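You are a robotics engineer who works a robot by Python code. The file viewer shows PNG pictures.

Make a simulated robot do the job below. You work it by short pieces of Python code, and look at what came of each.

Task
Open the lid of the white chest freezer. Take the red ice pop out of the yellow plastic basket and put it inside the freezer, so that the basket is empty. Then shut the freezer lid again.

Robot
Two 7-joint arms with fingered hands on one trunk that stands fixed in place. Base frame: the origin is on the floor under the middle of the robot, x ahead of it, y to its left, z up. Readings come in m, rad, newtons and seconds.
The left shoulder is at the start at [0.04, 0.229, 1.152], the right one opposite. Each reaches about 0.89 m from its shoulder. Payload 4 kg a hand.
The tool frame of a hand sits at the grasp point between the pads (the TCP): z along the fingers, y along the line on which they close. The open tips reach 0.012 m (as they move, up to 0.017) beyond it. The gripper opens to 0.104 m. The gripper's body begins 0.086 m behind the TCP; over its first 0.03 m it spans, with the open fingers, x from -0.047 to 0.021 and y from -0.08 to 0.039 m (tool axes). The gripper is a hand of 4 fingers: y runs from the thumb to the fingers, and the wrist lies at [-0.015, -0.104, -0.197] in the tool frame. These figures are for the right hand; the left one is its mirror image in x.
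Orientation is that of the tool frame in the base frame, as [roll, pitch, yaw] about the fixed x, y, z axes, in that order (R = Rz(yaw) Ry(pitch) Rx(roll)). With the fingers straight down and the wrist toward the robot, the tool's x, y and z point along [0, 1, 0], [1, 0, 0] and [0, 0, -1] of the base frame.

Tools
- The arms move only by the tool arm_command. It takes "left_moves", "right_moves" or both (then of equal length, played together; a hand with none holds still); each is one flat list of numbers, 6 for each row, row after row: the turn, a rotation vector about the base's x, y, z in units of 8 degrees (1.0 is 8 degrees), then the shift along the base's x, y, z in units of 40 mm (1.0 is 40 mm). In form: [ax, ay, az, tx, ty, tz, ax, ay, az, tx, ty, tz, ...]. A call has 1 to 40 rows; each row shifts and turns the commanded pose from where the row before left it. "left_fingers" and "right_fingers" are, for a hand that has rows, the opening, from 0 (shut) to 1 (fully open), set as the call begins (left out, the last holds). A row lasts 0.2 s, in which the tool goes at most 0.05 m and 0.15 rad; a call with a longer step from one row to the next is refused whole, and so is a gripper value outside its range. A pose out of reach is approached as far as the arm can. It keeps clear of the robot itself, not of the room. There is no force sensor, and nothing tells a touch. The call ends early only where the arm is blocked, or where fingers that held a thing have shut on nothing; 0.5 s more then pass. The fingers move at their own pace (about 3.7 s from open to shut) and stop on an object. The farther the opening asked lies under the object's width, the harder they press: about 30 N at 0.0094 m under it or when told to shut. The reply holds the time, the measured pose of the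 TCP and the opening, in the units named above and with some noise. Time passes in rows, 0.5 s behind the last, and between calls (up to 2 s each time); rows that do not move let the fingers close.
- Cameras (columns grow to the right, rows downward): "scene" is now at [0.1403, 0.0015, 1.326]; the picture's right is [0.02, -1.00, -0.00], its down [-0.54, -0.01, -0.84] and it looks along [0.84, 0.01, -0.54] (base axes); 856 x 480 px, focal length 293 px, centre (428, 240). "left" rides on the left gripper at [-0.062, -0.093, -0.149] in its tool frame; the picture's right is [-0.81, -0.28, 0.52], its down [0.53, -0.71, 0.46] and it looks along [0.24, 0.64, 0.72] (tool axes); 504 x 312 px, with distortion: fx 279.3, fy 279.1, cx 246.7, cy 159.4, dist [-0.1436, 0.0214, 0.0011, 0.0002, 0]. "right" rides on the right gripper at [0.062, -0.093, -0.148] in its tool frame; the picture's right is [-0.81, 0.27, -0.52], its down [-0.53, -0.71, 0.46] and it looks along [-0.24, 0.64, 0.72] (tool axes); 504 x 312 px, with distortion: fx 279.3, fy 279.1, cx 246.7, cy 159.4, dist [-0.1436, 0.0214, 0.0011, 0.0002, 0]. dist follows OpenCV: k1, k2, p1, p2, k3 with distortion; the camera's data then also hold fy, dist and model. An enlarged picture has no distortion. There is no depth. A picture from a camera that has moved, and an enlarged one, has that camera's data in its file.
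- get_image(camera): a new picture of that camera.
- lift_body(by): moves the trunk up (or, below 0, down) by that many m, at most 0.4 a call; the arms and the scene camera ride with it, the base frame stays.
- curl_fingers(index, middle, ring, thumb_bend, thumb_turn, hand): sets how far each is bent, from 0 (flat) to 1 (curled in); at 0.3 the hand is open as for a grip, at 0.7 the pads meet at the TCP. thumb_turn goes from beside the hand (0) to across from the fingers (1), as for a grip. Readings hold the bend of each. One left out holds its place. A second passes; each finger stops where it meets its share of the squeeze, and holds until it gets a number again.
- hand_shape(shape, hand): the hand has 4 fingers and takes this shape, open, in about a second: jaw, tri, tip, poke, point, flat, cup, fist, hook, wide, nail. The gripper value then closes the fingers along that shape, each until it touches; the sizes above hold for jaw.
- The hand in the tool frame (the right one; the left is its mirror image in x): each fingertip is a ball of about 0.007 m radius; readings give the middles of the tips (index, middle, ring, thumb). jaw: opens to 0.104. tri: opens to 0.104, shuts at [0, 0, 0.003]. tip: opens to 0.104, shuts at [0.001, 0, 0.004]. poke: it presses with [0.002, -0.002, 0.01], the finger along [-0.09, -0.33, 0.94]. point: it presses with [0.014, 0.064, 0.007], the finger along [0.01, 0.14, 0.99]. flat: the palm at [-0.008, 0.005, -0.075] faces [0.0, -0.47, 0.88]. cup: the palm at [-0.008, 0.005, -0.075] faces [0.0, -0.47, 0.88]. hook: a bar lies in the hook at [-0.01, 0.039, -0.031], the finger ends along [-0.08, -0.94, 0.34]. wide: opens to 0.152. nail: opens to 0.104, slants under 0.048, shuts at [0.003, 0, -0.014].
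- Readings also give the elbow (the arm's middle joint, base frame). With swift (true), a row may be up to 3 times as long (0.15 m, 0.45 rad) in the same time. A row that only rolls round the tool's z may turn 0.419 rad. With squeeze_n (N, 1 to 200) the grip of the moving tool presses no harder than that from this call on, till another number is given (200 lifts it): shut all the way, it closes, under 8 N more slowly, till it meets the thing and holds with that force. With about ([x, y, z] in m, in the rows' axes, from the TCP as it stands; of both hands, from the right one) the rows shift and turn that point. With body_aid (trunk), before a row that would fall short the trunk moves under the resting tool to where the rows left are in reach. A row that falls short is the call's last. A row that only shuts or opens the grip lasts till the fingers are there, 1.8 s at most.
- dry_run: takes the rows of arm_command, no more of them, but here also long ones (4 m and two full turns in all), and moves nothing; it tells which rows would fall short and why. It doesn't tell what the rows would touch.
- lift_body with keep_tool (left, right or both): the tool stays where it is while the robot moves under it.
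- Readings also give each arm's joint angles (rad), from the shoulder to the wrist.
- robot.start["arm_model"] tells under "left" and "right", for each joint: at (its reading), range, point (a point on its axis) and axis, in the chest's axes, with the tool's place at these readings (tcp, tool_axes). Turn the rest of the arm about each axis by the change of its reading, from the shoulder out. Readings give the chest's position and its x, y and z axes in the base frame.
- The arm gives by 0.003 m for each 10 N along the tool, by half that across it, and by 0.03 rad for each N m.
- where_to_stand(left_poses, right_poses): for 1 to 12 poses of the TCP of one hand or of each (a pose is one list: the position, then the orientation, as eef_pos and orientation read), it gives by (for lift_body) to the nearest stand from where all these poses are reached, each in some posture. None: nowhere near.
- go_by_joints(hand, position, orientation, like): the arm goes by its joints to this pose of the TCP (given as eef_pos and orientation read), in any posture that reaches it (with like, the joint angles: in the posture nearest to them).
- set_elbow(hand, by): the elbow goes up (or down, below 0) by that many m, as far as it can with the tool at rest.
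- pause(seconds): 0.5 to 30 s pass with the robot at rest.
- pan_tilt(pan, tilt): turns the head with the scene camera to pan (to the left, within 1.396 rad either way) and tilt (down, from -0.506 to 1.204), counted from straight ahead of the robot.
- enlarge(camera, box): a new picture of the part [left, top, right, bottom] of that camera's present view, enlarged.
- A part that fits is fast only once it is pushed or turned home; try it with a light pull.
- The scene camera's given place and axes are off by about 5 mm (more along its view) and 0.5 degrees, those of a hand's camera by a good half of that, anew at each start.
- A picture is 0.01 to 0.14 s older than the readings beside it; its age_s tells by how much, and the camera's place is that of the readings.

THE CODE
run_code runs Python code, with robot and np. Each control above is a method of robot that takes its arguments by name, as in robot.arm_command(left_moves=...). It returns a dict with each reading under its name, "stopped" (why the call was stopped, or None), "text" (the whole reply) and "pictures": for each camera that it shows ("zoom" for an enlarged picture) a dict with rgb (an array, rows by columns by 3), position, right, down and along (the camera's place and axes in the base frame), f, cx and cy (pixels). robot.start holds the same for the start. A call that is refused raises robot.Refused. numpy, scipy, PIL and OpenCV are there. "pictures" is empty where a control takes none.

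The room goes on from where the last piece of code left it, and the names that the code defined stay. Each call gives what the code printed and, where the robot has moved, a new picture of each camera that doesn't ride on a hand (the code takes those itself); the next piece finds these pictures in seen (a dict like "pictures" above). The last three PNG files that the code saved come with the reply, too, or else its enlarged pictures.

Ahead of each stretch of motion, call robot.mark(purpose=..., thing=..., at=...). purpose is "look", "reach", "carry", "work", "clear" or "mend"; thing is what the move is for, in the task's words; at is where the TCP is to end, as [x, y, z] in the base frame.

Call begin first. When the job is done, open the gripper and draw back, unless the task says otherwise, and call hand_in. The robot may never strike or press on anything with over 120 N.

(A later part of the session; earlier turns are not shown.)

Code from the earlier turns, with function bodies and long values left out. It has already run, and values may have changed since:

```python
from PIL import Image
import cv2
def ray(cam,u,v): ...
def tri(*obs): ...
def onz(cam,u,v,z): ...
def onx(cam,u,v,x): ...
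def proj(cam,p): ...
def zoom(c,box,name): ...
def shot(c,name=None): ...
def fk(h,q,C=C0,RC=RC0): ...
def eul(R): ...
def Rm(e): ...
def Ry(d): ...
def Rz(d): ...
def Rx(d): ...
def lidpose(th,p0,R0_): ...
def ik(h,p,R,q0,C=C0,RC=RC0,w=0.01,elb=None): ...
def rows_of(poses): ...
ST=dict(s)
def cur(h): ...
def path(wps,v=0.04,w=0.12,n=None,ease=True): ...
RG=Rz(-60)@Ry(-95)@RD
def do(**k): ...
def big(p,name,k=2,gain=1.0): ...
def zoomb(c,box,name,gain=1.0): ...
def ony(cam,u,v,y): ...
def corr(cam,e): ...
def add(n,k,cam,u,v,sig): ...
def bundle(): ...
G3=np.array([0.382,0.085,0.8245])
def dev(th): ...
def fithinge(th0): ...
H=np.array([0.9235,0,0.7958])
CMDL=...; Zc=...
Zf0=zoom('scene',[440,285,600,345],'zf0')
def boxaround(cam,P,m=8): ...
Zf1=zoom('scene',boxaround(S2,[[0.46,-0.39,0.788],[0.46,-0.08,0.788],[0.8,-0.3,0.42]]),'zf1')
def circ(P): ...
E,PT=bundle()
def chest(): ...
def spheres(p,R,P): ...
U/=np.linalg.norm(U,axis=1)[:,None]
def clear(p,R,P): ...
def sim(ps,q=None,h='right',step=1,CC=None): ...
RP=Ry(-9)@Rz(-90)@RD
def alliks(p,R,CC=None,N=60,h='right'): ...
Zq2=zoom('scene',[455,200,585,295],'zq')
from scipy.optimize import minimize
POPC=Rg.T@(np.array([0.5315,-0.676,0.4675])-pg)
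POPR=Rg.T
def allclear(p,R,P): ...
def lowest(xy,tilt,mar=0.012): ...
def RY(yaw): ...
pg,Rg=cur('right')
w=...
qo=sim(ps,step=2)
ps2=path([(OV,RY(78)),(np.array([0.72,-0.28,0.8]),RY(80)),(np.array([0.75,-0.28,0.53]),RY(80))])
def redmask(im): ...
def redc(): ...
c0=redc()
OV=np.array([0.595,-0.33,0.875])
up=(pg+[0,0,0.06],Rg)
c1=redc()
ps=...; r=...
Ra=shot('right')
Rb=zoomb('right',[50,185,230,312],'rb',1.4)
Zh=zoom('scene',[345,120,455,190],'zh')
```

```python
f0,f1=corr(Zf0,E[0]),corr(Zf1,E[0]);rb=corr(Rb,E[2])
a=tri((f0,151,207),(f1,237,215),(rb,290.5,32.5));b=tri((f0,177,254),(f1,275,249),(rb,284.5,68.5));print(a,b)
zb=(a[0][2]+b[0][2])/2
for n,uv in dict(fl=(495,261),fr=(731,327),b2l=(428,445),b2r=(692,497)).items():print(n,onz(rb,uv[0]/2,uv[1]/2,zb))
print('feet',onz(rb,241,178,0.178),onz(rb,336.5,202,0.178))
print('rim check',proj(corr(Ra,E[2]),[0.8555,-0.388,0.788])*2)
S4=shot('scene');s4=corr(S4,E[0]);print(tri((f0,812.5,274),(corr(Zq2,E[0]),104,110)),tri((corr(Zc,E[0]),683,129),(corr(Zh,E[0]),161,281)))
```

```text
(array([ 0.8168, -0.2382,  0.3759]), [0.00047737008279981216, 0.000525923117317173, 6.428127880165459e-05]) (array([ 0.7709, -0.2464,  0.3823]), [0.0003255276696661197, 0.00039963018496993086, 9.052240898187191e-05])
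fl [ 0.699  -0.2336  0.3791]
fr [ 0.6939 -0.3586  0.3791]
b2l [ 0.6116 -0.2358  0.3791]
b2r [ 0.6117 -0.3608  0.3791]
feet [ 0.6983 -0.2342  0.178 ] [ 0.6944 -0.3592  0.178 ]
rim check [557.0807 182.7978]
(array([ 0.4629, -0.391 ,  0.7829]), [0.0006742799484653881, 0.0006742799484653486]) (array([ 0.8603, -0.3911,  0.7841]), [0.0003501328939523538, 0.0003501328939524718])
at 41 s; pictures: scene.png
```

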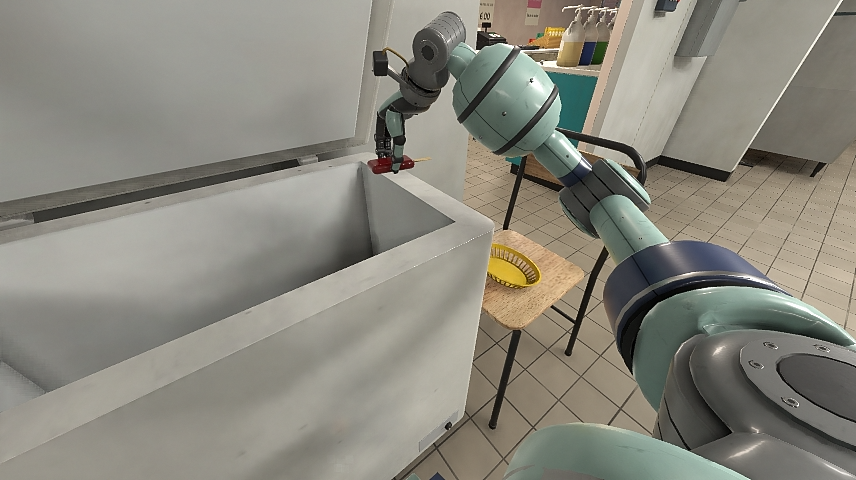

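```python
def spheres(p,R,P):
    sh,el,wr=P[1],P[3],P[5];S=[]
    for f in [0.4,0.55,0.7,0.85]:S.append(('up',sh+f*(el-sh),0.035))
    S.append(('el',el,0.062))
    for f,r_ in [(0.2,0.026),(0.25,0.026),(0.3,0.026),(0.36,0.028),(0.47,0.051),(0.52,0.055),(0.58,0.057),(0.66,0.058),(0.74,0.053),(0.88,0.03),(1,0.042)]:S.append(('fa%.2f'%f,el+f*(wr-el),r_))
    S.append(('w7',P[6],0.04));S.append(('palm',p+R@[-0.012,-0.02,-0.10],0.045));S.append(('kn',p+R@[-0.012,0.03,-0.06],0.035));S.append(('cam',p+R@[0.062,-0.1,-0.156],0.028))
    S.append(('pop',p+R@POPC,0.048));S.append(('stick',p+R@(POPC+POPR@[-0.08,0,0]),0.008));S.append(('fing',p+R@[-0.025,0.04,-0.025],0.015))
    return S
Zr=zoom('scene',[350,0,780,300],'zr');zr=corr(Zr,E[0])
p,R,P=fk('right',ST['right_joint angles'],*chest());print(p,ST['right_eef_pos'],P[3],P[5])
a=Zr['rgb'].copy()
for n_,c,r_ in spheres(p,R,P):
    uv=np.array([proj(zr,c+r_*u) for u in U]).astype(np.int32);cv2.polylines(a,[cv2.convexHull(uv)],True,(255,0,0),1)
Image.fromarray(a).save('zr.png')
def lidclear(p,R,P):return round(min(-(Ry(60).T@(c-H))[2]-0.025-r_ for n_,c,r_ in spheres(p,R,P)),3)
C,RC=chest()
for xy in [[0.75,-0.295],[0.74,-0.29],[0.735,-0.28]]:
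    for tilt in [3,10]:xb_=lowest(xy,tilt,0.010)
```

```text
[ 0.5944 -0.3292  0.8751] [0.5953, -0.3314, 0.8757] [ 0.2687 -0.4954  0.879 ] [ 0.4834 -0.3576  1.0672]
[0.75, -0.295] 3 True [ 0.75  -0.295  0.518] [-3.1  -0.13  0.53] [ 1.56  0.2  -2.54  0.68  1.65 -0.84  1.8  -0.01] el [ 0.392 -0.28   0.868] wr [ 0.666 -0.233  0.716] (0.01, 'fa0.47')
[0.75, -0.295] 10 True [ 0.75  -0.295  0.514] [-3.01 -0.11  0.79] [ 1.55  0.24 -2.54  0.64  1.86 -0.7   1.35 -0.01] el [ 0.389 -0.294  0.867] wr [ 0.669 -0.267  0.72 ] (0.01, 'fa0.47')
[0.74, -0.29] 3 True [ 0.74  -0.29   0.517] [-3.1  -0.13  0.4 ] [ 1.56  0.18 -2.54  0.7   1.65 -0.93  1.93 -0.01] el [ 0.393 -0.272  0.868] wr [ 0.665 -0.218  0.715] (0.01, 'fa0.47')
[0.74, -0.29] 10 True [ 0.74 -0.29  0.51] [-2.98 -0.1   0.67] [ 1.55  0.23 -2.54  0.66  1.85 -0.77  1.47 -0.01] el [ 0.39  -0.29   0.867] wr [ 0.668 -0.257  0.719] (0.01, 'fa0.47')
[0.735, -0.28] 3 True [ 0.735 -0.28   0.516] [-3.1  -0.13  0.34] [ 1.57  0.16 -2.54  0.71  1.65 -0.98  1.99 -0.01] el [ 0.394 -0.265  0.868] wr [ 0.664 -0.204  0.714] (0.01, 'fa0.47')
[0.735, -0.28] 10 True [ 0.735 -0.28   0.507] [-2.98 -0.08  0.62] [ 1.56  0.21 -2.54  0.68  1.82 -0.82  1.56 -0.01] el [ 0.391 -0.282  0.868] wr [ 0.667 -0.24   0.717] (0.01, 'fa0.47')
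at 41 s; pictures: zr.png
```

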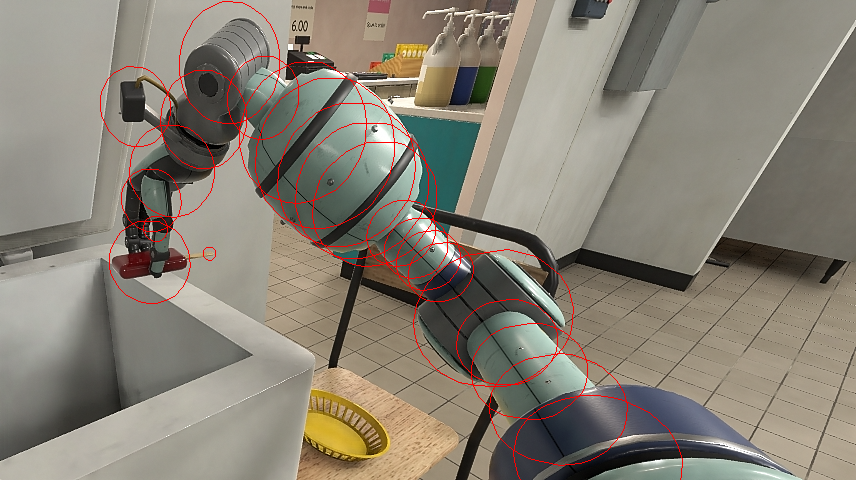

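```python
xb_=lowest([0.747,-0.292],6,0.010)
PF,RF,_=fk('right',xb_[:7],C+RC[:,2]*xb_[7],RC);print(PF,eul(RF))
q0=np.array(ST['right_joint angles'])
for TOP in (np.array([0.68,-0.28,0.86]),np.array([0.70,-0.26,0.80])):
    qt,e,er,P=ik('right',TOP,RF,np.array([2.2,0.5,-2.5,1.4,1.9,-0.8,1.4]),C,RC);print('qt',qt.round(2),e,P[3])
    for f in np.linspace(0,1,9):
        p,R,P=fk('right',q0+f*(qt-q0),C,RC);print(p.round(3),np.round(eul(R),2),P[3].round(2),clear(p,R,P),lidclear(p,R,P))
    qg=sim(path([(TOP,RF),(np.array([0.735,-0.29,0.7]),RF),(PF,RF)],v=0.03),qt,step=2)
```

```text
[0.747, -0.292] 6 True [ 0.747 -0.292  0.514] [-3.05 -0.11  0.61] [ 1.55  0.21 -2.54  0.67  1.73 -0.8   1.64 -0.01] el [ 0.391 -0.284  0.867] wr [ 0.667 -0.244  0.717] (0.01, 'fa0.47')
[ 0.747  -0.292   0.5139] [-3.0486249401320205, -0.11144630799991506, 0.6144324615233994]
qt [ 2.35  0.36 -2.57  1.26  1.9  -1.15  1.58] 7.985221380841021e-07 [ 0.3057 -0.3357  1.1197]
[ 0.594 -0.329  0.875] [ 3.14 -0.17  1.4 ] [ 0.27 -0.5   0.88] (0.051, 'pop') 0.134
[ 0.606 -0.268  0.855] [-3.05 -0.2   1.42] [ 0.29 -0.48  0.9 ] (0.061, 'stick') 0.131
[ 0.611 -0.219  0.836] [-2.96 -0.2   1.4 ] [ 0.31 -0.46  0.92] (0.087, 'stick') 0.134
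[ 0.614 -0.185  0.818] [-2.89 -0.18  1.35] [ 0.33 -0.43  0.95] (0.104, 'pop') 0.138
[ 0.619 -0.17   0.804] [-2.84 -0.14  1.26] [ 0.33 -0.41  0.98] (0.106, 'pop') 0.131
[ 0.628 -0.172  0.796] [-2.83 -0.09  1.14] [ 0.34 -0.39  1.02] (0.115, 'pop') 0.123
[ 0.643 -0.193  0.799] [-2.87 -0.06  0.99] [ 0.33 -0.37  1.05] (0.119, 'stick') 0.112
[ 0.661 -0.23   0.819] [-2.94 -0.06  0.81] [ 0.32 -0.35  1.09] (0.096, 'stick') 0.085
[ 0.68 -0.28  0.86] [-3.05 -0.11  0.61] [ 0.31 -0.34  1.12] (0.079, 'pop') 0.052
0 [ 0.68 -0.28  0.86] [ 2.35  0.36 -2.57  1.26  1.9  -1.15  1.58] 0.0 el [ 0.31 -0.34  1.12] wr [ 0.6  -0.23  1.06] (0.079, 'pop')
2 [ 0.694 -0.283  0.83 ] [ 2.28  0.36 -2.57  1.22  1.88 -1.11  1.59] 0.0 el [ 0.32 -0.33  1.1 ] wr [ 0.61 -0.23  1.03] (0.063, 'stick')
4 [ 0.717 -0.287  0.776] [ 2.15  0.34 -2.57  1.14  1.84 -1.04  1.61] 0.0 el [ 0.34 -0.33  1.07] wr [ 0.64 -0.24  0.98] (0.035, 'fing')
6 [ 0.732 -0.289  0.72 ] [ 2.02  0.32 -2.57  1.06  1.81 -0.98  1.62] 0.0 el [ 0.36 -0.32  1.03] wr [ 0.65 -0.24  0.92] (0.023, 'kn')
8 [ 0.739 -0.291  0.663] [ 1.9   0.3  -2.57  1.    1.77 -0.92  1.66] 0.0 el [ 0.38 -0.31  0.99] wr [ 0.66 -0.24  0.87] (0.022, 'kn')
10 [ 0.744 -0.291  0.605] [ 1.78  0.27 -2.57  0.9   1.74 -0.86  1.68] 0.0 el [ 0.39 -0.3   0.95] wr [ 0.66 -0.24  0.81] (0.021, 'kn')
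12 [ 0.747 -0.292  0.547] [ 1.63  0.23 -2.56  0.76  1.74 -0.81  1.66] 0.0 el [ 0.39 -0.29  0.9 ] wr [ 0.67 -0.24  0.75] (0.021, 'kn')
14 [ 0.747 -0.292  0.514] [ 1.53  0.2  -2.55  0.64  1.75 -0.79  1.63] 0.0 el [ 0.39 -0.28  0.87] wr [ 0.67 -0.24  0.72] (0.01, 'fa0.47')
qt [ 2.22  0.31 -2.57  1.22  1.86 -1.08  1.66] 8.95064138587469e-07 [ 0.3339 -0.3182  1.0894]
[ 0.594 -0.329  0.875] [ 3.14 -0.17  1.4 ] [ 0.27 -0.5   0.88] (0.051, 'pop') 0.134
[ 0.608 -0.265  0.847] [-3.04 -0.21  1.41] [ 0.29 -0.47  0.89] (0.056, 'stick') 0.133
[ 0.615 -0.213  0.82 ] [-2.94 -0.22  1.39] [ 0.32 -0.45  0.92] (0.088, 'stick') 0.139
[ 0.618 -0.176  0.795] [-2.86 -0.2   1.33] [ 0.33 -0.43  0.94] (0.102, 'el') 0.142
[ 0.623 -0.157  0.772] [-2.81 -0.16  1.24] [ 0.34 -0.41  0.97] (0.11, 'pop') 0.139
[ 0.634 -0.157  0.756] [-2.8  -0.1   1.11] [ 0.35 -0.38  1.  ] (0.12, 'pop') 0.134
[ 0.651 -0.176  0.751] [-2.84 -0.06  0.96] [ 0.35 -0.36  1.03] (0.135, 'stick') 0.125
[ 0.674 -0.211  0.764] [-2.93 -0.06  0.79] [ 0.34 -0.34  1.06] (0.103, 'kn') 0.099
[ 0.7  -0.26  0.8 ] [-3.05 -0.11  0.61] [ 0.33 -0.32  1.09] (0.067, 'fing') 0.065
0 [ 0.7  -0.26  0.8 ] [ 2.22  0.31 -2.57  1.22  1.86 -1.08  1.66] 0.0 el [ 0.33 -0.32  1.09] wr [ 0.62 -0.21  1.  ] (0.067, 'fing')
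2 [ 0.713 -0.272  0.772] [ 2.15  0.32 -2.57  1.16  1.84 -1.04  1.65] 0.0 el [ 0.35 -0.32  1.07] wr [ 0.63 -0.22  0.97] (0.05, 'fing')
4 [ 0.732 -0.288  0.719] [ 2.02  0.31 -2.57  1.06  1.81 -0.98  1.63] 0.0 el [ 0.36 -0.32  1.03] wr [ 0.65 -0.24  0.92] (0.024, 'kn')
6 [ 0.739 -0.291  0.663] [ 1.9   0.3  -2.57  0.99  1.77 -0.92  1.66] 0.0 el [ 0.38 -0.31  0.99] wr [ 0.66 -0.24  0.87] (0.022, 'kn')
8 [ 0.744 -0.292  0.606] [ 1.78  0.27 -2.57  0.9   1.74 -0.86  1.68] 0.0 el [ 0.39 -0.3   0.95] wr [ 0.66 -0.24  0.81] (0.021, 'kn')
10 [ 0.747 -0.292  0.547] [ 1.63  0.23 -2.56  0.76  1.74 -0.81  1.66] 0.0 el [ 0.39 -0.29  0.9 ] wr [ 0.67 -0.24  0.75] (0.021, 'kn')
12 [ 0.747 -0.292  0.514] [ 1.53  0.2  -2.55  0.64  1.75 -0.79  1.63] 0.0 el [ 0.39 -0.28  0.87] wr [ 0.67 -0.24  0.72] (0.01, 'fa0.47')
at 41 s; pictures: none, as the robot has not moved
```

```python
robot.mark(purpose='carry',thing='red ice pop',at=PF.tolist())
r=robot.set_elbow(hand='right',by=0.29);ST.update(r);print(r['text'])
MID=np.array([0.746,-0.291,0.575])
ps=path([cur('right'),(np.array([0.68,-0.285,0.835]),Rz(12)@RF),(np.array([0.73,-0.283,0.72]),RF),(MID,RF)],v=0.033)
qg=sim(ps,step=2);print([lidclear(*fk('right',ik('right',p,R,qg,*chest())[0],*chest())) for p,R in ps]);sim([(PF,RF)],qg)
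print(robot.dry_run(right_moves=rows_of(ps+[(PF,RF)]))['text'],redc())
```

```text
t: 43.6
left_eef_pos: [0.6765, 0.0852, 1.2816]
left_orientation: [2.13, 0.845, 0.806]
left_finger_gap: 0.0106
left_shape: tri
left_bend: [0.7, 0.7, 1.0, 0.67, 1.0]
left_fingertips: [[-0.0093, 0.0091, 0.0021], [0.0088, 0.0084, 0.0019], [0.0248, -0.003, -0.0656], [0.0016, -0.0065, -0.0001]]
left_joint angles: [2.18, 0.527, -1.438, 1.025, 1.984, -0.571, 0.726]
left_elbow: [0.2953, 0.3715, 1.0965]
right_eef_pos: [0.5979, -0.3305, 0.876]
right_orientation: [3.141, -0.168, 1.396]
right_finger_gap: 0.0366
right_shape: jaw
right_bend: [0.57, 0.57, 0.57, 0.55, 1.0]
right_fingertips: [[0.006, 0.024, 0.0042], [-0.0105, 0.0246, 0.0034], [-0.0279, 0.0239, 0.0001], [-0.0001, -0.0312, 0.0031]]
right_joint angles: [2.62, 0.867, -2.571, 1.719, 1.784, -0.831, 0.883]
right_elbow: [0.178, -0.4809, 1.1021]
right hand out of reach, approached as far as the arm can: row 1
trunk travel left (down, up): [-0.118, 0.389]
chest position: [0.0128, -0.0014, 0.9133]
chest axes: [[0.9999, 0.0001, -0.014], [-0.0001, 1.0, 0.0008], [0.014, -0.0008, 0.9999]]
head pan, tilt: [-0.648, 0.602]
0 [ 0.598 -0.33   0.876] [ 2.61  0.87 -2.57  1.71  1.78 -0.83  0.88] 0.0 el [ 0.2  -0.48  1.1 ] wr [ 0.49 -0.36  1.07] (0.051, 'pop')
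2 [ 0.619 -0.315  0.873] [ 2.56  0.75 -2.57  1.65  1.78 -0.85  1.05] 0.0 el [ 0.22 -0.45  1.12] wr [ 0.51 -0.33  1.07] (0.058, 'pop')
4 [ 0.653 -0.293  0.857] [ 2.45  0.56 -2.57  1.51  1.8  -0.92  1.3 ] 0.0 el [ 0.27 -0.4   1.12] wr [ 0.55 -0.28  1.06] (0.061, 'stick')
6 [ 0.684 -0.285  0.831] [ 2.32  0.43 -2.57  1.33  1.85 -1.01  1.45] 0.0 el [ 0.31 -0.36  1.11] wr [ 0.6  -0.25  1.03] (0.052, 'stick')
8 [ 0.714 -0.283  0.774] [ 2.16  0.36 -2.57  1.19  1.83 -0.99  1.56] 0.0 el [ 0.34 -0.34  1.07] wr [ 0.63 -0.24  0.98] (0.039, 'fing')
10 [ 0.732 -0.283  0.707] [ 2.    0.3  -2.57  1.07  1.79 -0.97  1.66] 0.0 el [ 0.37 -0.32  1.02] wr [ 0.65 -0.23  0.91] (0.029, 'kn')
12 [ 0.742 -0.286  0.644] [ 1.86  0.28 -2.57  0.97  1.76 -0.9   1.68] 0.0 el [ 0.38 -0.31  0.98] wr [ 0.66 -0.24  0.85] (0.027, 'kn')
14 [ 0.746 -0.29   0.587] [ 1.73  0.25 -2.57  0.86  1.74 -0.84  1.68] 0.0 el [ 0.39 -0.3   0.94] wr [ 0.67 -0.24  0.79] (0.023, 'kn')
15 [ 0.746 -0.291  0.575] [ 1.7   0.25 -2.57  0.84  1.73 -0.83  1.68] 0.0 el [ 0.39 -0.3   0.93] wr [ 0.67 -0.24  0.78] (0.022, 'kn')
[np.float64(0.131), np.float64(0.126), np.float64(0.117), np.float64(0.107), np.float64(0.1), np.float64(0.095), np.float64(0.079), np.float64(0.073), np.float64(0.073), np.float64(0.076), np.float64(0.083), np.float64(0.095), np.float64(0.107), np.float64(0.121), np.float64(0.132), np.float64(0.138)]
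0 [ 0.747 -0.292  0.514] [ 1.53  0.2  -2.55  0.65  1.75 -0.78  1.64] 0.0 el [ 0.39 -0.28  0.87] wr [ 0.67 -0.24  0.72] (0.011, 'fa0.47')
every row is in reach
right fingertips at the last pose, as now bent (base frame): [[0.765, -0.307, 0.506], [0.752, -0.318, 0.504], [0.738, -0.327, 0.506], [0.729, -0.266, 0.512]] [ 218.4684  206.5435 4046.    ]
at 44 s; pictures: scene, right.png
```

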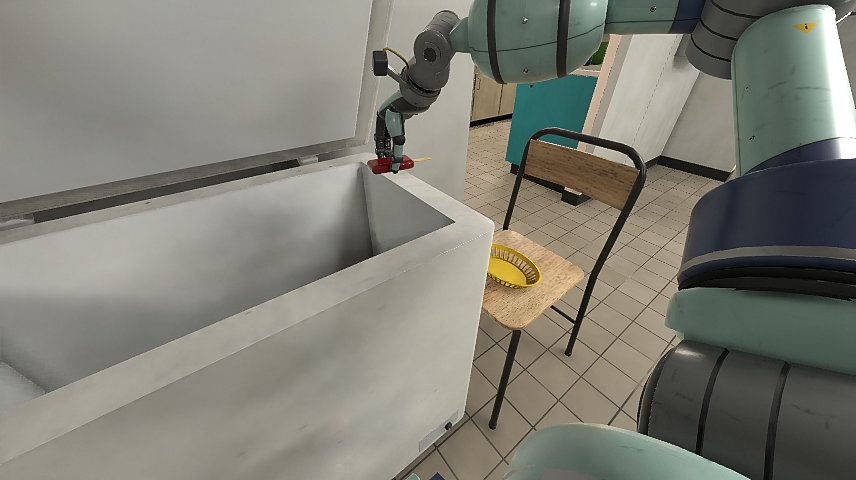

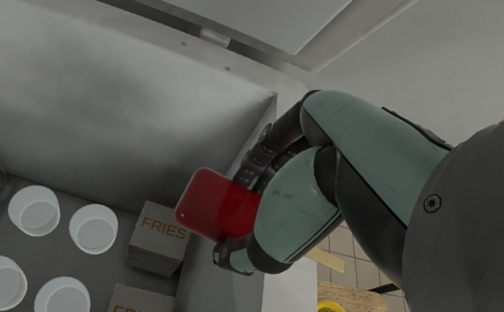

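```python
MID=np.array([0.745,-0.288,0.59])
ps=path([cur('right'),(np.array([0.68,-0.285,0.835]),Rz(12)@RF),(np.array([0.73,-0.282,0.72]),RF),(MID,RF)],v=0.033)
robot.mark(purpose='carry',thing='red ice pop',at=PF.tolist())
r=do(right_moves=rows_of(ps));dev(60)
p,R,P=fk('right',ST['right_joint angles'],*chest());print(p,clear(p,R,P))
qg=sim(path([cur('right'),(PF,RF)],v=0.02))
Ra=shot('right');big(Ra,'right',2,1.3)
Zr=zoom('scene',[290,110,630,320],'zr')
```

```text
t 47.7 stopped None
left [0.6765, 0.0852, 1.2816] [2.13, 0.845, 0.806] 0.0106 q [2.18, 0.527, -1.438, 1.025, 1.984, -0.571, 0.726] elbow [0.2948, 0.377, 1.0972]
right [0.7458, -0.2877, 0.5896] [-3.047, -0.1, 0.607] 0.0366 q [1.609, 0.37, -2.129, 0.864, 1.356, -1.049, 1.676] elbow [0.3722, -0.3306, 0.9087]
chest [0.0131, -0.0015, 0.913] [0.0143, -0.0009, 0.9999]
dev in lid axes [-0.0027  0.0002  0.0003] rot [-0.0278 -0.035  -0.0007] [0.7, 0.7, 1.0, 0.67, 1.0] [[-0.0093, 0.0091, 0.0021], [0.0088, 0.0084, 0.0019], [0.0248, -0.003, -0.0656], [0.0016, -0.0065, -0.0001]]
[ 0.7447 -0.2891  0.5909] (0.024, 'kn')
0 [ 0.746 -0.288  0.59 ] [ 1.6   0.36 -2.13  0.85  1.36 -1.05  1.67] 0.0 el [ 0.38 -0.33  0.9 ] wr [ 0.67 -0.24  0.79] (0.025, 'kn')
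1 [ 0.746 -0.288  0.583] [ 1.59  0.36 -2.13  0.84  1.36 -1.04  1.67] 0.0 el [ 0.38 -0.33  0.9 ] wr [ 0.67 -0.24  0.79] (0.025, 'kn')
2 [ 0.746 -0.289  0.57 ] [ 1.56  0.35 -2.13  0.81  1.35 -1.02  1.67] 0.0 el [ 0.39 -0.32  0.89] wr [ 0.67 -0.24  0.77] (0.023, 'fa0.47')
3 [ 0.746 -0.29   0.552] [ 1.53  0.33 -2.13  0.77  1.35 -0.99  1.67] 0.0 el [ 0.39 -0.32  0.88] wr [ 0.67 -0.24  0.76] (0.015, 'fa0.47')
4 [ 0.747 -0.291  0.534] [ 1.49  0.31 -2.13  0.72  1.35 -0.96  1.66] 0.0 el [ 0.39 -0.31  0.86] wr [ 0.67 -0.24  0.74] (0.009, 'fa0.47')
5 [ 0.747 -0.292  0.52 ] [ 1.46  0.3  -2.13  0.68  1.35 -0.93  1.65] 0.0 el [ 0.38 -0.31  0.85] wr [ 0.67 -0.24  0.72] (0.001, 'fa0.30')
6 [ 0.747 -0.292  0.514] [ 1.44  0.29 -2.13  0.66  1.35 -0.92  1.64] 0.0 el [ 0.38 -0.3   0.85] wr [ 0.67 -0.24  0.72] (-0.004, 'fa0.30')
at 48 s; pictures: scene, right.png, zr.png
```

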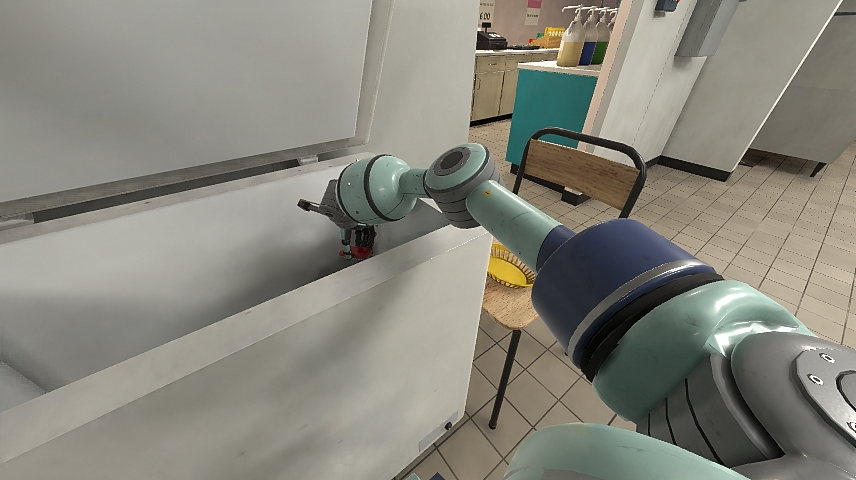

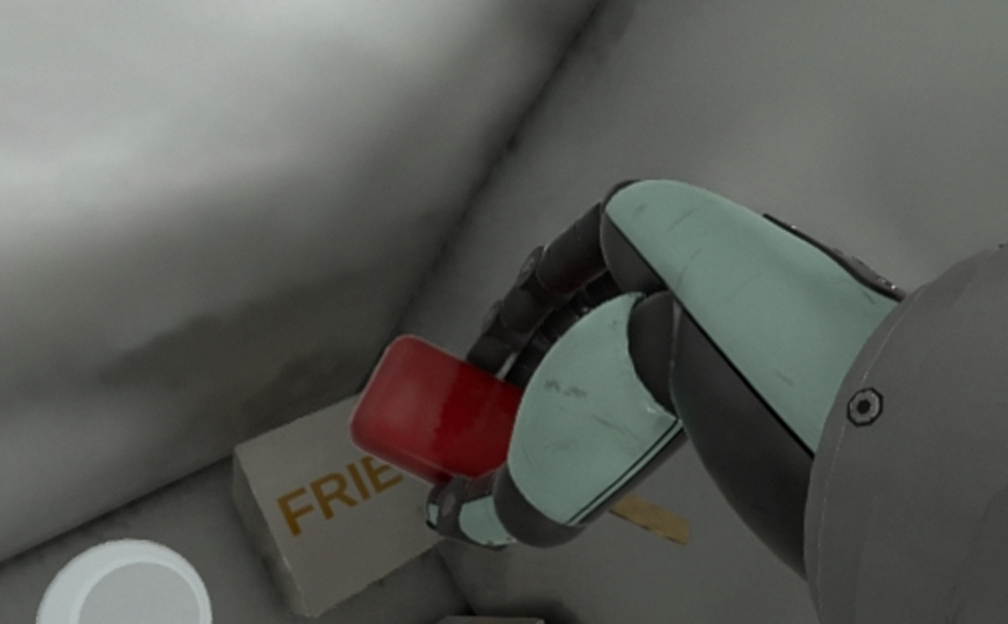

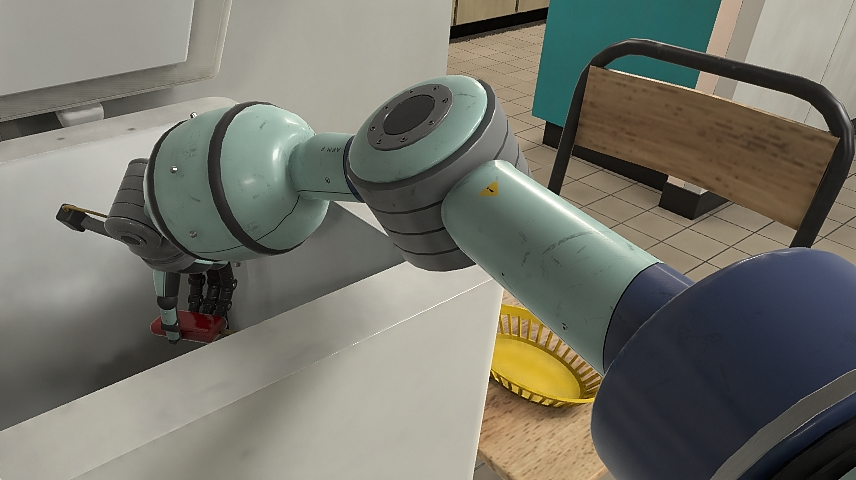

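```python
C,RC=chest();q0=np.array(ST['right_joint angles'])
def lowest2(xy,tilt,q3,mar=0.008):
    def F(x):return fk('right',x,C,RC)
    cons=[dict(type='ineq',fun=lambda x:allclear(*F(x))-mar),dict(type='ineq',fun=lambda x:(F(x)[1]@POPR[:,2])[2]-np.cos(np.radians(tilt))),dict(type='eq',fun=lambda x:np.r_[F(x)[0][:2]-xy,x[2]-q3])]
    o=minimize(lambda x:F(x)[0][2]+0.01*((x-q0)**2).sum(),q0,constraints=cons,method='SLSQP',options=dict(maxiter=300,ftol=1e-8))
    p,R,P=F(o.x);print(xy,tilt,o.success,p.round(3),np.round(eul(R),2),o.x.round(2),'el',P[3].round(3),'wr',P[5].round(3),clear(p,R,P));return p,R
for tilt in (6,15):lowest2([0.742,-0.288],tilt,-2.1)
PF2,RF2=lowest2([0.742,-0.288],10,-2.1)
ps=path([cur('right'),(PF2,RF2)],v=0.016);qg=sim(ps)
print(robot.dry_run(right_moves=rows_of(ps))['text'])
ra=corr(Ra,E[2]);print(tri((ra,117,223.5),(rb,290.5,32.5),(f0,151,207)),onz(ra,153.5,309,0.378))
```

```text
[0.742, -0.288] 6 True [ 0.742 -0.288  0.531] [-3.05 -0.11  0.52] [ 1.47  0.3  -2.1   0.72  1.31 -1.02  1.75] el [ 0.386 -0.307  0.859] wr [ 0.667 -0.232  0.734] (0.008, 'fa0.47')
[0.742, -0.288] 15 True [ 0.742 -0.288  0.526] [-2.88 -0.19  0.44] [ 1.47  0.34 -2.1   0.68  1.52 -0.94  1.68] el [ 0.383 -0.32   0.858] wr [ 0.67  -0.266  0.736] (0.008, 'fa0.47')
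[0.742, -0.288] 10 True [ 0.742 -0.288  0.527] [-2.97 -0.12  0.62] [ 1.47  0.33 -2.1   0.69  1.43 -0.94  1.56] el [ 0.384 -0.316  0.859] wr [ 0.669 -0.254  0.735] (0.008, 'fa0.47')
0 [ 0.746 -0.288  0.59 ] [ 1.6   0.36 -2.13  0.85  1.36 -1.05  1.67] 0.0 el [ 0.38 -0.33  0.9 ] wr [ 0.67 -0.24  0.79] (0.025, 'kn')
1 [ 0.745 -0.288  0.584] [ 1.59  0.36 -2.12  0.84  1.36 -1.04  1.66] 0.0 el [ 0.38 -0.33  0.9 ] wr [ 0.67 -0.24  0.79] (0.025, 'kn')
2 [ 0.745 -0.288  0.573] [ 1.57  0.36 -2.12  0.82  1.37 -1.02  1.65] 0.0 el [ 0.38 -0.33  0.89] wr [ 0.67 -0.24  0.78] (0.024, 'kn')
3 [ 0.744 -0.288  0.558] [ 1.54  0.35 -2.11  0.78  1.38 -1.    1.63] 0.0 el [ 0.38 -0.32  0.88] wr [ 0.67 -0.25  0.76] (0.018, 'fa0.47')
4 [ 0.743 -0.288  0.543] [ 1.5   0.34 -2.1   0.74  1.4  -0.97  1.6 ] 0.0 el [ 0.38 -0.32  0.87] wr [ 0.67 -0.25  0.75] (0.012, 'fa0.47')
5 [ 0.742 -0.288  0.532] [ 1.48  0.33 -2.09  0.71  1.41 -0.95  1.58] 0.0 el [ 0.38 -0.32  0.86] wr [ 0.67 -0.25  0.74] (0.009, 'fa0.47')
6 [ 0.742 -0.288  0.527] [ 1.47  0.33 -2.09  0.69  1.42 -0.94  1.56] 0.0 el [ 0.38 -0.32  0.86] wr [ 0.67 -0.25  0.74] (0.007, 'fa0.30')
every row is in reach
right fingertips at the last pose, as now bent (base frame): [[0.759, -0.303, 0.518], [0.746, -0.313, 0.516], [0.732, -0.323, 0.518], [0.722, -0.263, 0.527]]
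(array([ 0.8211, -0.2383,  0.3692]), [0.001092326218632411, 0.001322629480171856, 0.0010057539964866075]) [ 0.7067 -0.2289  0.378 ]
at 48 s; pictures: scene
```

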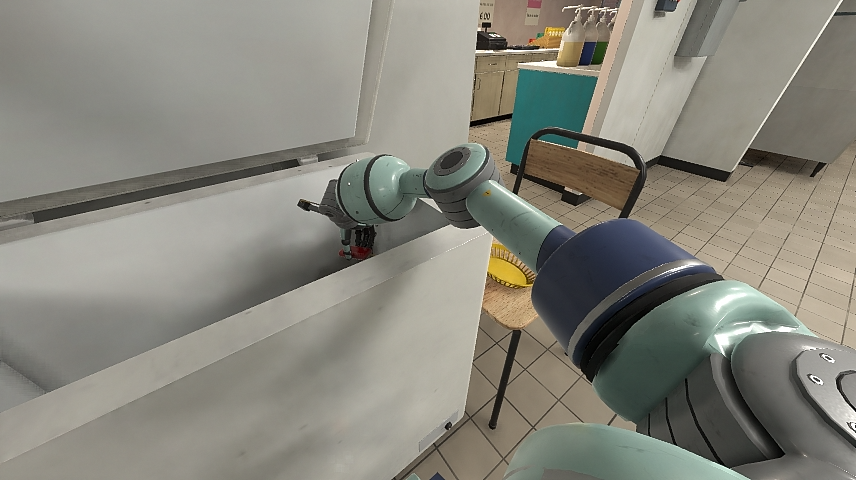

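```python
PF2,RF2=lowest2([0.755,-0.293],4,-2.11)
ps=path([cur('right'),(PF2,RF2)],v=0.016)
robot.mark(purpose='carry',thing='red ice pop',at=PF2.tolist())
r=do(right_moves=rows_of(ps));dev(60)
p,R,P=fk('right',ST['right_joint angles'],*chest());print(p,clear(p,R,P),p+R@POPC)
Ra=shot('right');big(Ra,'right',2,1.3)
Zr=zoom('scene',[290,110,630,320],'zr')
```

```text
[0.755, -0.293] 4 True [ 0.755 -0.293  0.534] [-3.08 -0.13  0.63] [ 1.47  0.31 -2.11  0.7   1.29 -0.94  1.66] el [ 0.385 -0.311  0.859] wr [ 0.668 -0.243  0.734] (0.008, 'fa0.47')
t 49.2 stopped None
left [0.6765, 0.0852, 1.2816] [2.13, 0.845, 0.806] 0.0106 q [2.18, 0.527, -1.438, 1.025, 1.984, -0.571, 0.726] elbow [0.2948, 0.377, 1.0972]
right [0.7549, -0.2908, 0.5348] [-3.079, -0.124, 0.638] 0.0366 q [1.48, 0.316, -2.119, 0.721, 1.295, -0.935, 1.67] elbow [0.3746, -0.3124, 0.8655]
chest [0.0131, -0.0015, 0.9129] [0.0143, -0.0009, 0.9999]
dev in lid axes [-0.0027  0.0002  0.0003] rot [-0.0278 -0.035  -0.0007] [0.7, 0.7, 1.0, 0.67, 1.0] [[-0.0093, 0.0091, 0.0021], [0.0088, 0.0084, 0.0019], [0.0248, -0.003, -0.0656], [0.0016, -0.0065, -0.0001]]
[ 0.7538 -0.2926  0.5348] (0.008, 'fa0.47') [ 0.7495 -0.2916  0.5303]
at 49 s; pictures: scene, right.png, zr.png
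```

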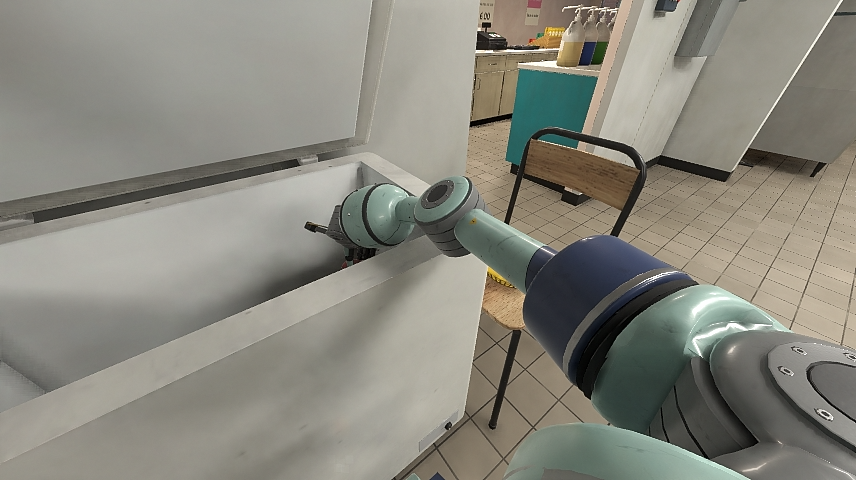

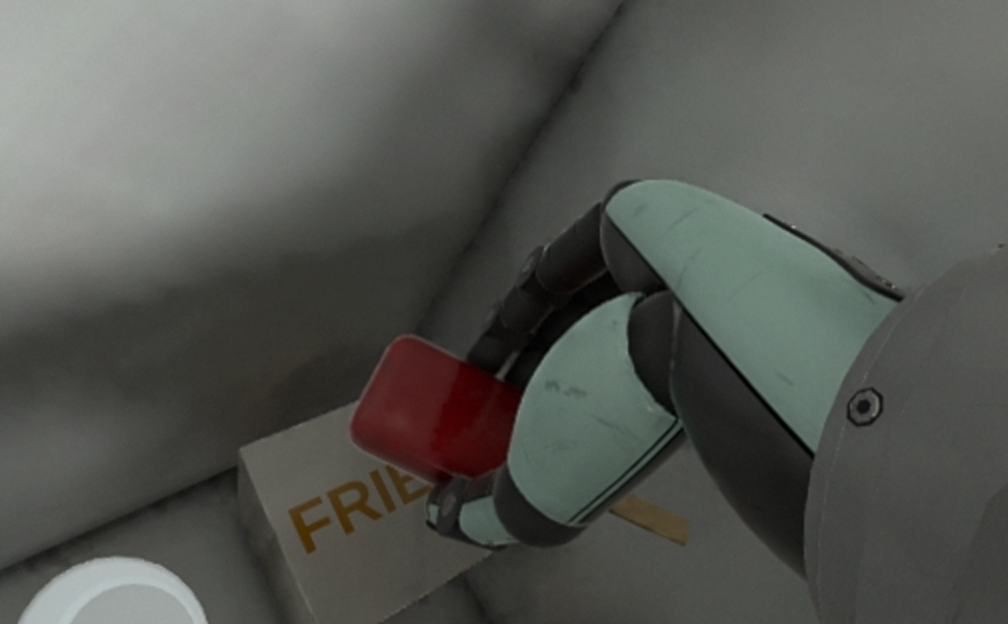

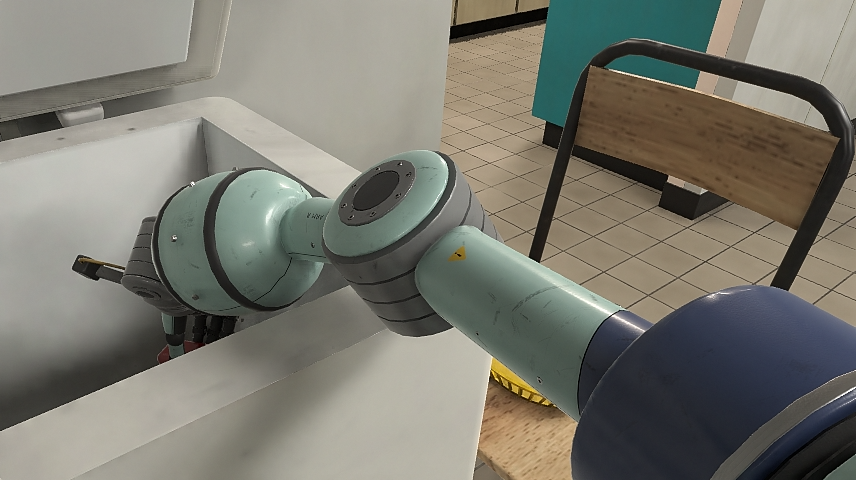

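```python
robot.mark(purpose='clear',thing='red ice pop',at=PF2.tolist())
r=do(right_moves=[0]*6,right_fingers=0.62);dev(60)
Ra=shot('right');big(Ra,'right',2,1.3)
```

```text
t 50.8 stopped None
left [0.6765, 0.0852, 1.2816] [2.13, 0.845, 0.806] 0.0106 q [2.18, 0.527, -1.438, 1.025, 1.984, -0.571, 0.726] elbow [0.2948, 0.377, 1.0972]
right [0.7547, -0.2908, 0.5351] [-3.081, -0.126, 0.636] 0.0645 q [1.482, 0.316, -2.119, 0.723, 1.295, -0.935, 1.672] elbow [0.3708, -0.3114, 0.8687]
chest [0.0131, -0.0015, 0.913] [0.0142, -0.0008, 0.9999]
dev in lid axes [-0.0027  0.0002  0.0003] rot [-0.0278 -0.035  -0.0007] [0.7, 0.7, 1.0, 0.67, 1.0] [[-0.0093, 0.0091, 0.0021], [0.0088, 0.0084, 0.0019], [0.0248, -0.003, -0.0656], [0.0016, -0.0065, -0.0001]]
at 51 s; pictures: scene, right.png
```

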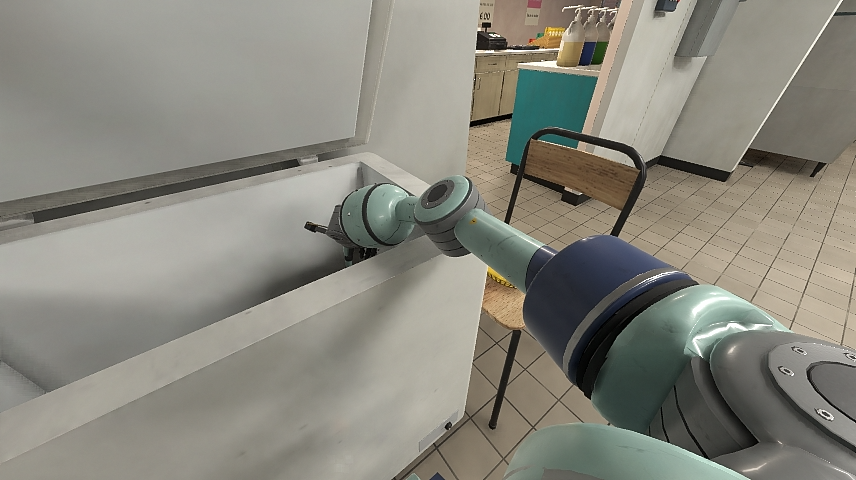

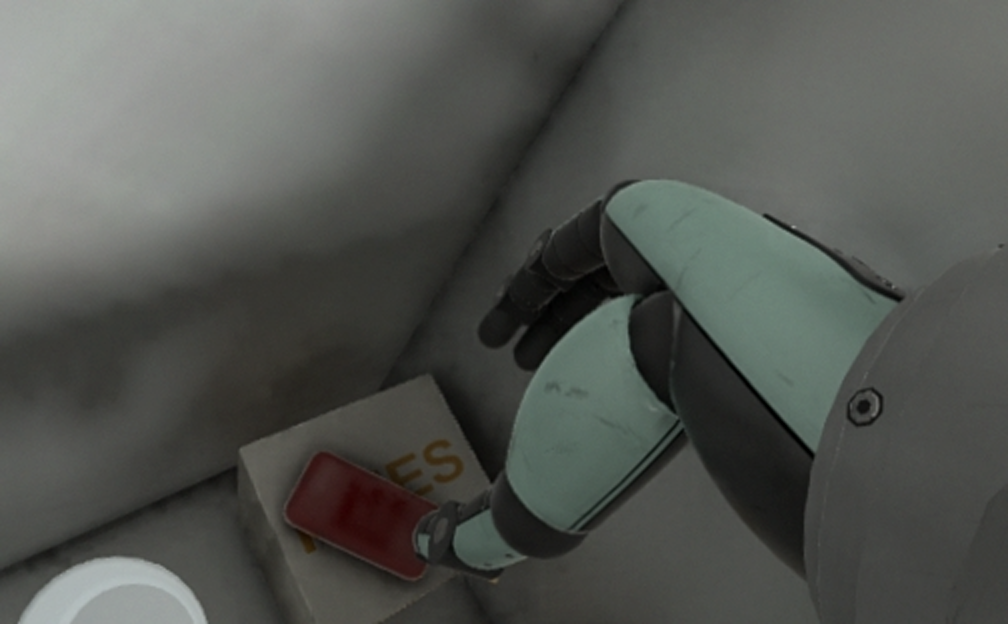

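```python
p0,R0_=cur('right');OUT=np.array([0.43,-0.61,0.88]);RO=RY(25)
ps=path([(p0,R0_),(np.array([0.73,-0.275,0.72]),R0_),(np.array([0.66,-0.28,0.855]),R0_),(np.array([0.57,-0.40,0.88]),RY(32)),(OUT,RO)],v=0.04)
qg=sim(ps,step=2)
t=robot.dry_run(right_moves=rows_of(ps))['text'];print(t)
q=np.array(ST['right_joint angles']);cl=[]
for p,R in ps:
    q,e,er,P=ik('right',p,R,q,*chest());cl.append((clear(p,R,P)[0],lidclear(p,R,P)))
cl=np.array(cl);print(cl.min(0))
if t.startswith('every') and cl[:,0].min()>0.005 and cl[:,1].min()>0.04:
    robot.mark(purpose='clear',thing='freezer',at=OUT.tolist())
    r=do(right_moves=rows_of(ps));dev(60)
```

```text
0 [ 0.755 -0.291  0.535] [ 1.48  0.31 -2.12  0.71  1.3  -0.94  1.67] 0.0 el [ 0.39 -0.31  0.86] wr [ 0.67 -0.24  0.73] (0.008, 'fa0.47')
2 [ 0.753 -0.285  0.579] [ 1.58  0.36 -2.12  0.84  1.3  -1.01  1.7 ] 0.0 el [ 0.38 -0.33  0.89] wr [ 0.67 -0.23  0.78] (0.025, 'fa0.47')
4 [ 0.743 -0.277  0.656] [ 1.73  0.42 -2.11  1.02  1.32 -1.13  1.72] 0.0 el [ 0.38 -0.35  0.94] wr [ 0.66 -0.23  0.86] (0.036, 'kn')
6 [ 0.728 -0.275  0.73 ] [ 1.87  0.48 -2.08  1.15  1.36 -1.24  1.7 ] 0.0 el [ 0.36 -0.37  0.99] wr [ 0.64 -0.22  0.93] (0.039, 'kn')
8 [ 0.695 -0.277  0.812] [ 2.03  0.55 -2.06  1.3   1.4  -1.37  1.69] 0.0 el [ 0.34 -0.39  1.03] wr [ 0.61 -0.23  1.01] (0.058, 'stick')
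10 [ 0.653 -0.282  0.859] [ 2.16  0.64 -2.04  1.46  1.43 -1.47  1.73] 0.0 el [ 0.31 -0.41  1.06] wr [ 0.57 -0.23  1.06] (0.076, 'pop')
12 [ 0.607 -0.34   0.875] [ 2.26  0.83 -2.08  1.66  1.38 -1.52  1.76] 0.0 el [ 0.26 -0.47  1.06] wr [ 0.52 -0.28  1.07] (0.046, 'pop')
14 [ 0.561 -0.413  0.88 ] [ 2.36  1.05 -2.11  1.8   1.3  -1.57  1.7 ] 0.0 el [ 0.2  -0.52  1.04] wr [ 0.47 -0.35  1.07] (0.038, 'pop')
16 [ 0.517 -0.476  0.88 ] [ 2.45  1.25 -2.13  1.86  1.23 -1.63  1.59] 0.0 el [ 0.15 -0.55  1.  ] wr [ 0.43 -0.41  1.07] (0.042, 'pop')
18 [ 0.474 -0.541  0.88 ] [ 2.53  1.44 -2.11  1.88  1.15 -1.7   1.43] 0.0 el [ 0.11 -0.57  0.96] wr [ 0.39 -0.47  1.07] (0.077, 'pop')
20 [ 0.437 -0.598  0.88 ] [ 2.58  1.59 -2.07  1.84  1.08 -1.75  1.26] 0.0 el [ 0.08 -0.58  0.92] wr [ 0.35 -0.52  1.07] (0.123, 'pop')
21 [ 0.43 -0.61  0.88] [ 2.59  1.61 -2.06  1.83  1.06 -1.76  1.23] 0.0 el [ 0.07 -0.58  0.92] wr [ 0.34 -0.53  1.07] (0.133, 'pop')
every row is in reach
right fingertips at the last pose, as now bent (base frame): [[0.451, -0.644, 0.874], [0.436, -0.651, 0.871], [0.42, -0.659, 0.873], [0.412, -0.574, 0.874]]
[0.008 0.071]
t 56.1 stopped None
left [0.678, 0.0845, 1.2809] [2.142, 0.843, 0.818] 0.0105 q [2.183, 0.525, -1.442, 1.019, 1.983, -0.578, 0.726] elbow [0.2953, 0.3777, 1.0961]
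right [0.4295, -0.6096, 0.8761] [-3.141, -0.166, 0.444] 0.0646 q [2.517, 1.621, -1.986, 1.836, 1.063, -1.742, 1.222] elbow [0.056, -0.5743, 0.9142]
chest [0.0127, -0.0015, 0.9129] [0.0139, -0.0008, 0.9999]
dev in lid axes [-0.0014 -0.0005  0.0012] rot [-0.0208 -0.0306  0.0023] [0.7, 0.7, 1.0, 0.67, 1.0] [[-0.0077, 0.0082, 0.0026], [0.0073, 0.0083, 0.002], [0.0248, -0.003, -0.0656], [0.001, -0.0047, -0.0008]]
at 56 s; pictures: scene
```

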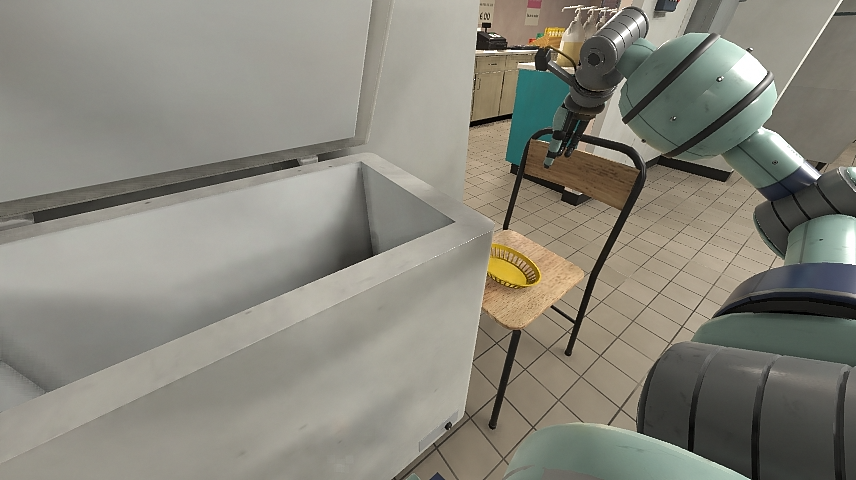

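```python
robot.mark(purpose='work',thing='freezer lid',at=G3.tolist())
r=robot.lift_body(by=0.24,keep_tool='left');ST.update(r)
r=robot.pan_tilt(pan=-0.1,tilt=0.68);ST.update(r);print(r['text']);dev(60)
Zi=zoom('scene',[405,285,565,365],'zi')
ps=[CMDL]+[lidpose(t,G3,RG) for t in [58.5,56,53,49.5,46,42.5,39,35.5,32,28.5,25,21.5,18,14.5,11,8,5.5,3.5,2,1,0.3]]
print(robot.dry_run(left_moves=rows_of(ps))['text'])
q=np.array(ST['left_joint angles'])
for p,R in ps[::2]:
    q,e,er,P=ik('left',p,R,q,*chest());print(q.round(2),P[3].round(2),P[5].round(2))
```

```text
t: 61.7
left_eef_pos: [0.6825, 0.084, 1.2834]
left_orientation: [2.143, 0.842, 0.814]
left_finger_gap: 0.0101
left_shape: tri
left_bend: [0.7, 0.7, 1.0, 0.67, 1.0]
left_fingertips: [[-0.0077, 0.0082, 0.0026], [0.0087, 0.0089, 0.0019], [0.0248, -0.003, -0.0656], [0.0007, -0.0064, -0.0003]]
left_joint angles: [1.869, 0.822, -1.583, 1.614, 1.096, -0.171, 1.511]
left_elbow: [0.2851, 0.4636, 1.2217]
right_eef_pos: [0.4293, -0.612, 1.1136]
right_orientation: [-3.139, -0.166, 0.443]
right_finger_gap: 0.0646
right_shape: jaw
right_bend: [0.45, 0.45, 0.46, 0.45, 1.0]
right_fingertips: [[0.0058, 0.0385, 0.0042], [-0.0105, 0.0386, 0.0045], [-0.028, 0.039, 0.0003], [0.0003, -0.0392, 0.003]]
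right_joint angles: [2.449, 1.623, -1.908, 1.84, 1.068, -1.749, 1.218]
right_elbow: [0.0531, -0.5744, 1.1506]
trunk travel left (down, up): [-0.358, 0.149]
chest position: [0.0169, -0.0032, 1.149]
chest axes: [[0.9999, 0.0, -0.0145], [0.0001, 1.0, 0.0026], [0.0145, -0.0026, 0.9999]]
head pan, tilt: [-0.099, 0.682]
dev in lid axes [-0.0013 -0.001   0.0064] rot [-0.0197 -0.0308 -0.0025] [0.7, 0.7, 1.0, 0.67, 1.0] [[-0.0077, 0.0082, 0.0026], [0.0087, 0.0089, 0.0019], [0.0248, -0.003, -0.0656], [0.0007, -0.0064, -0.0003]]
every row is in reach
left fingertips at the last pose, as now bent (base frame): [[0.375, 0.081, 0.835], [0.389, 0.09, 0.835], [0.37, 0.156, 0.816], [0.382, 0.087, 0.82]]
[ 1.91  0.83 -1.63  1.64  1.15 -0.19  1.49] [0.3  0.46 1.23] [0.53 0.25 1.29]
[ 1.67  0.91 -1.36  1.81  0.82 -0.29  1.65] [0.29 0.48 1.18] [0.5  0.25 1.26]
[ 1.33  0.98 -1.07  2.04  0.45 -0.35  1.78] [0.27 0.5  1.11] [0.45 0.25 1.21]
[ 0.93  0.99 -0.8   2.23  0.12 -0.35  1.83] [0.23 0.5  1.04] [0.4  0.25 1.15]
[ 0.5   0.91 -0.54  2.34 -0.14 -0.26  1.78] [0.18 0.49 0.97] [0.36 0.25 1.08]
[ 0.13  0.75 -0.35  2.36 -0.32 -0.03  1.62] [0.11 0.45 0.9 ] [0.33 0.25 1.01]
[-0.13  0.57 -0.24  2.28 -0.39  0.28  1.41] [0.04 0.41 0.85] [0.31 0.25 0.94]
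[-0.26  0.43 -0.2   2.12 -0.4   0.62  1.21] [0.   0.36 0.84] [0.3  0.25 0.86]
[-0.28  0.34 -0.19  1.91 -0.4   0.92  1.04] [-0.01  0.34  0.83] [0.29 0.25 0.79]
[-0.25  0.3  -0.2   1.73 -0.4   1.11  0.93] [-0.    0.32  0.82] [0.3  0.25 0.74]
[-0.23  0.27 -0.21  1.62 -0.4   1.22  0.87] [0.01 0.31 0.82] [0.3  0.25 0.71]
at 62 s; pictures: scene, zi.png
```

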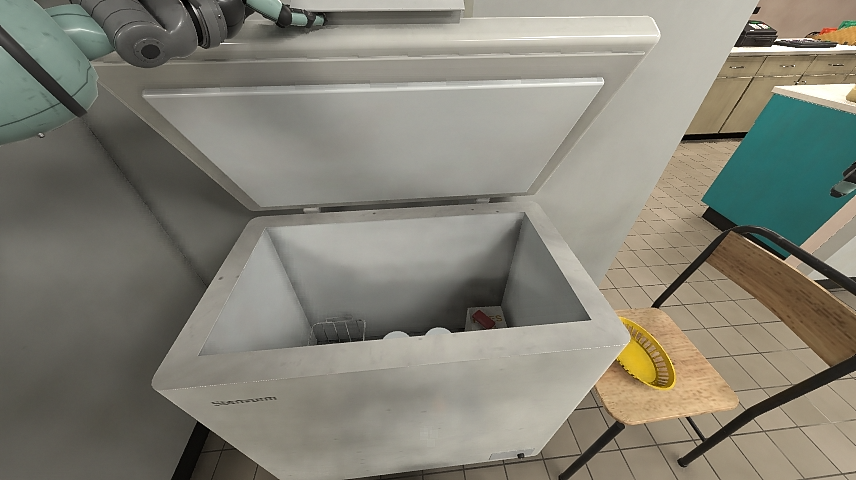

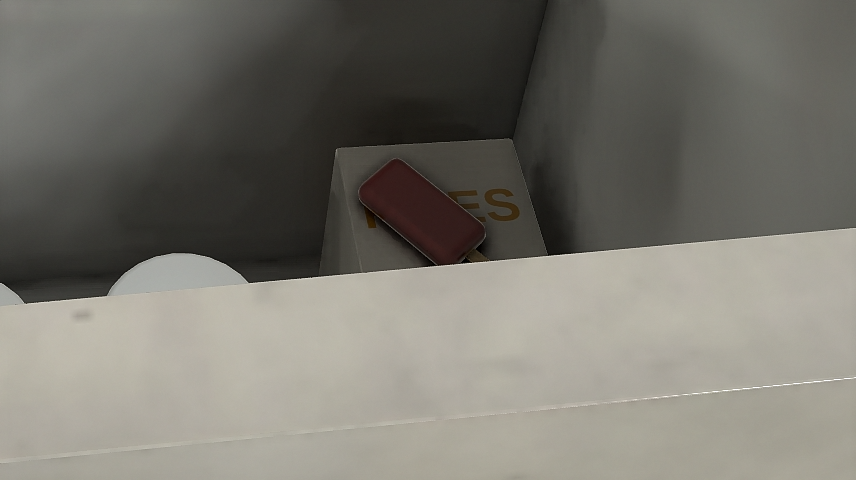

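```python
ps=[(CMDL[0]+[0.003,0,0.0005],CMDL[1])]+[lidpose(t,G3,RG) for t in [58.5,56,53,49.5,46,42.5,39,35.5,32,28.5,25,21.5,18,14.5,11,8,5.5,4]]
robot.mark(purpose='work',thing='freezer lid',at=G3.tolist())
r=do(left_moves=rows_of(ps));CMDL=ps[-1];dev(4)
L5=zoomb('left',[170,120,400,300],'l5',1.4)
```

```text
t 65.8 stopped None
left [0.3841, 0.0827, 0.8633] [1.479, 0.038, 0.508] 0.0093 q [-0.25, 0.204, -0.127, 1.717, -0.497, 1.187, 1.011] elbow [-0.0149, 0.2952, 0.8165]
right [0.4308, -0.6103, 1.1157] [-3.14, -0.164, 0.433] 0.0646 q [2.445, 1.621, -1.911, 1.838, 1.065, -1.751, 1.227] elbow [0.0532, -0.5736, 1.1531]
chest [0.0167, -0.0016, 1.1507] [0.0144, -0.0006, 0.9999]
dev in lid axes [-0.0013 -0.0023  0.001 ] rot [-0.0232 -0.039  -0.0147] [0.68, 0.69, 1.0, 0.67, 1.0] [[-0.0076, 0.0096, 0.0029], [0.0107, 0.01, 0.003], [0.0248, -0.003, -0.0656], [0.0044, -0.0033, -0.001]]
at 66 s; pictures: scene, l5.png
```

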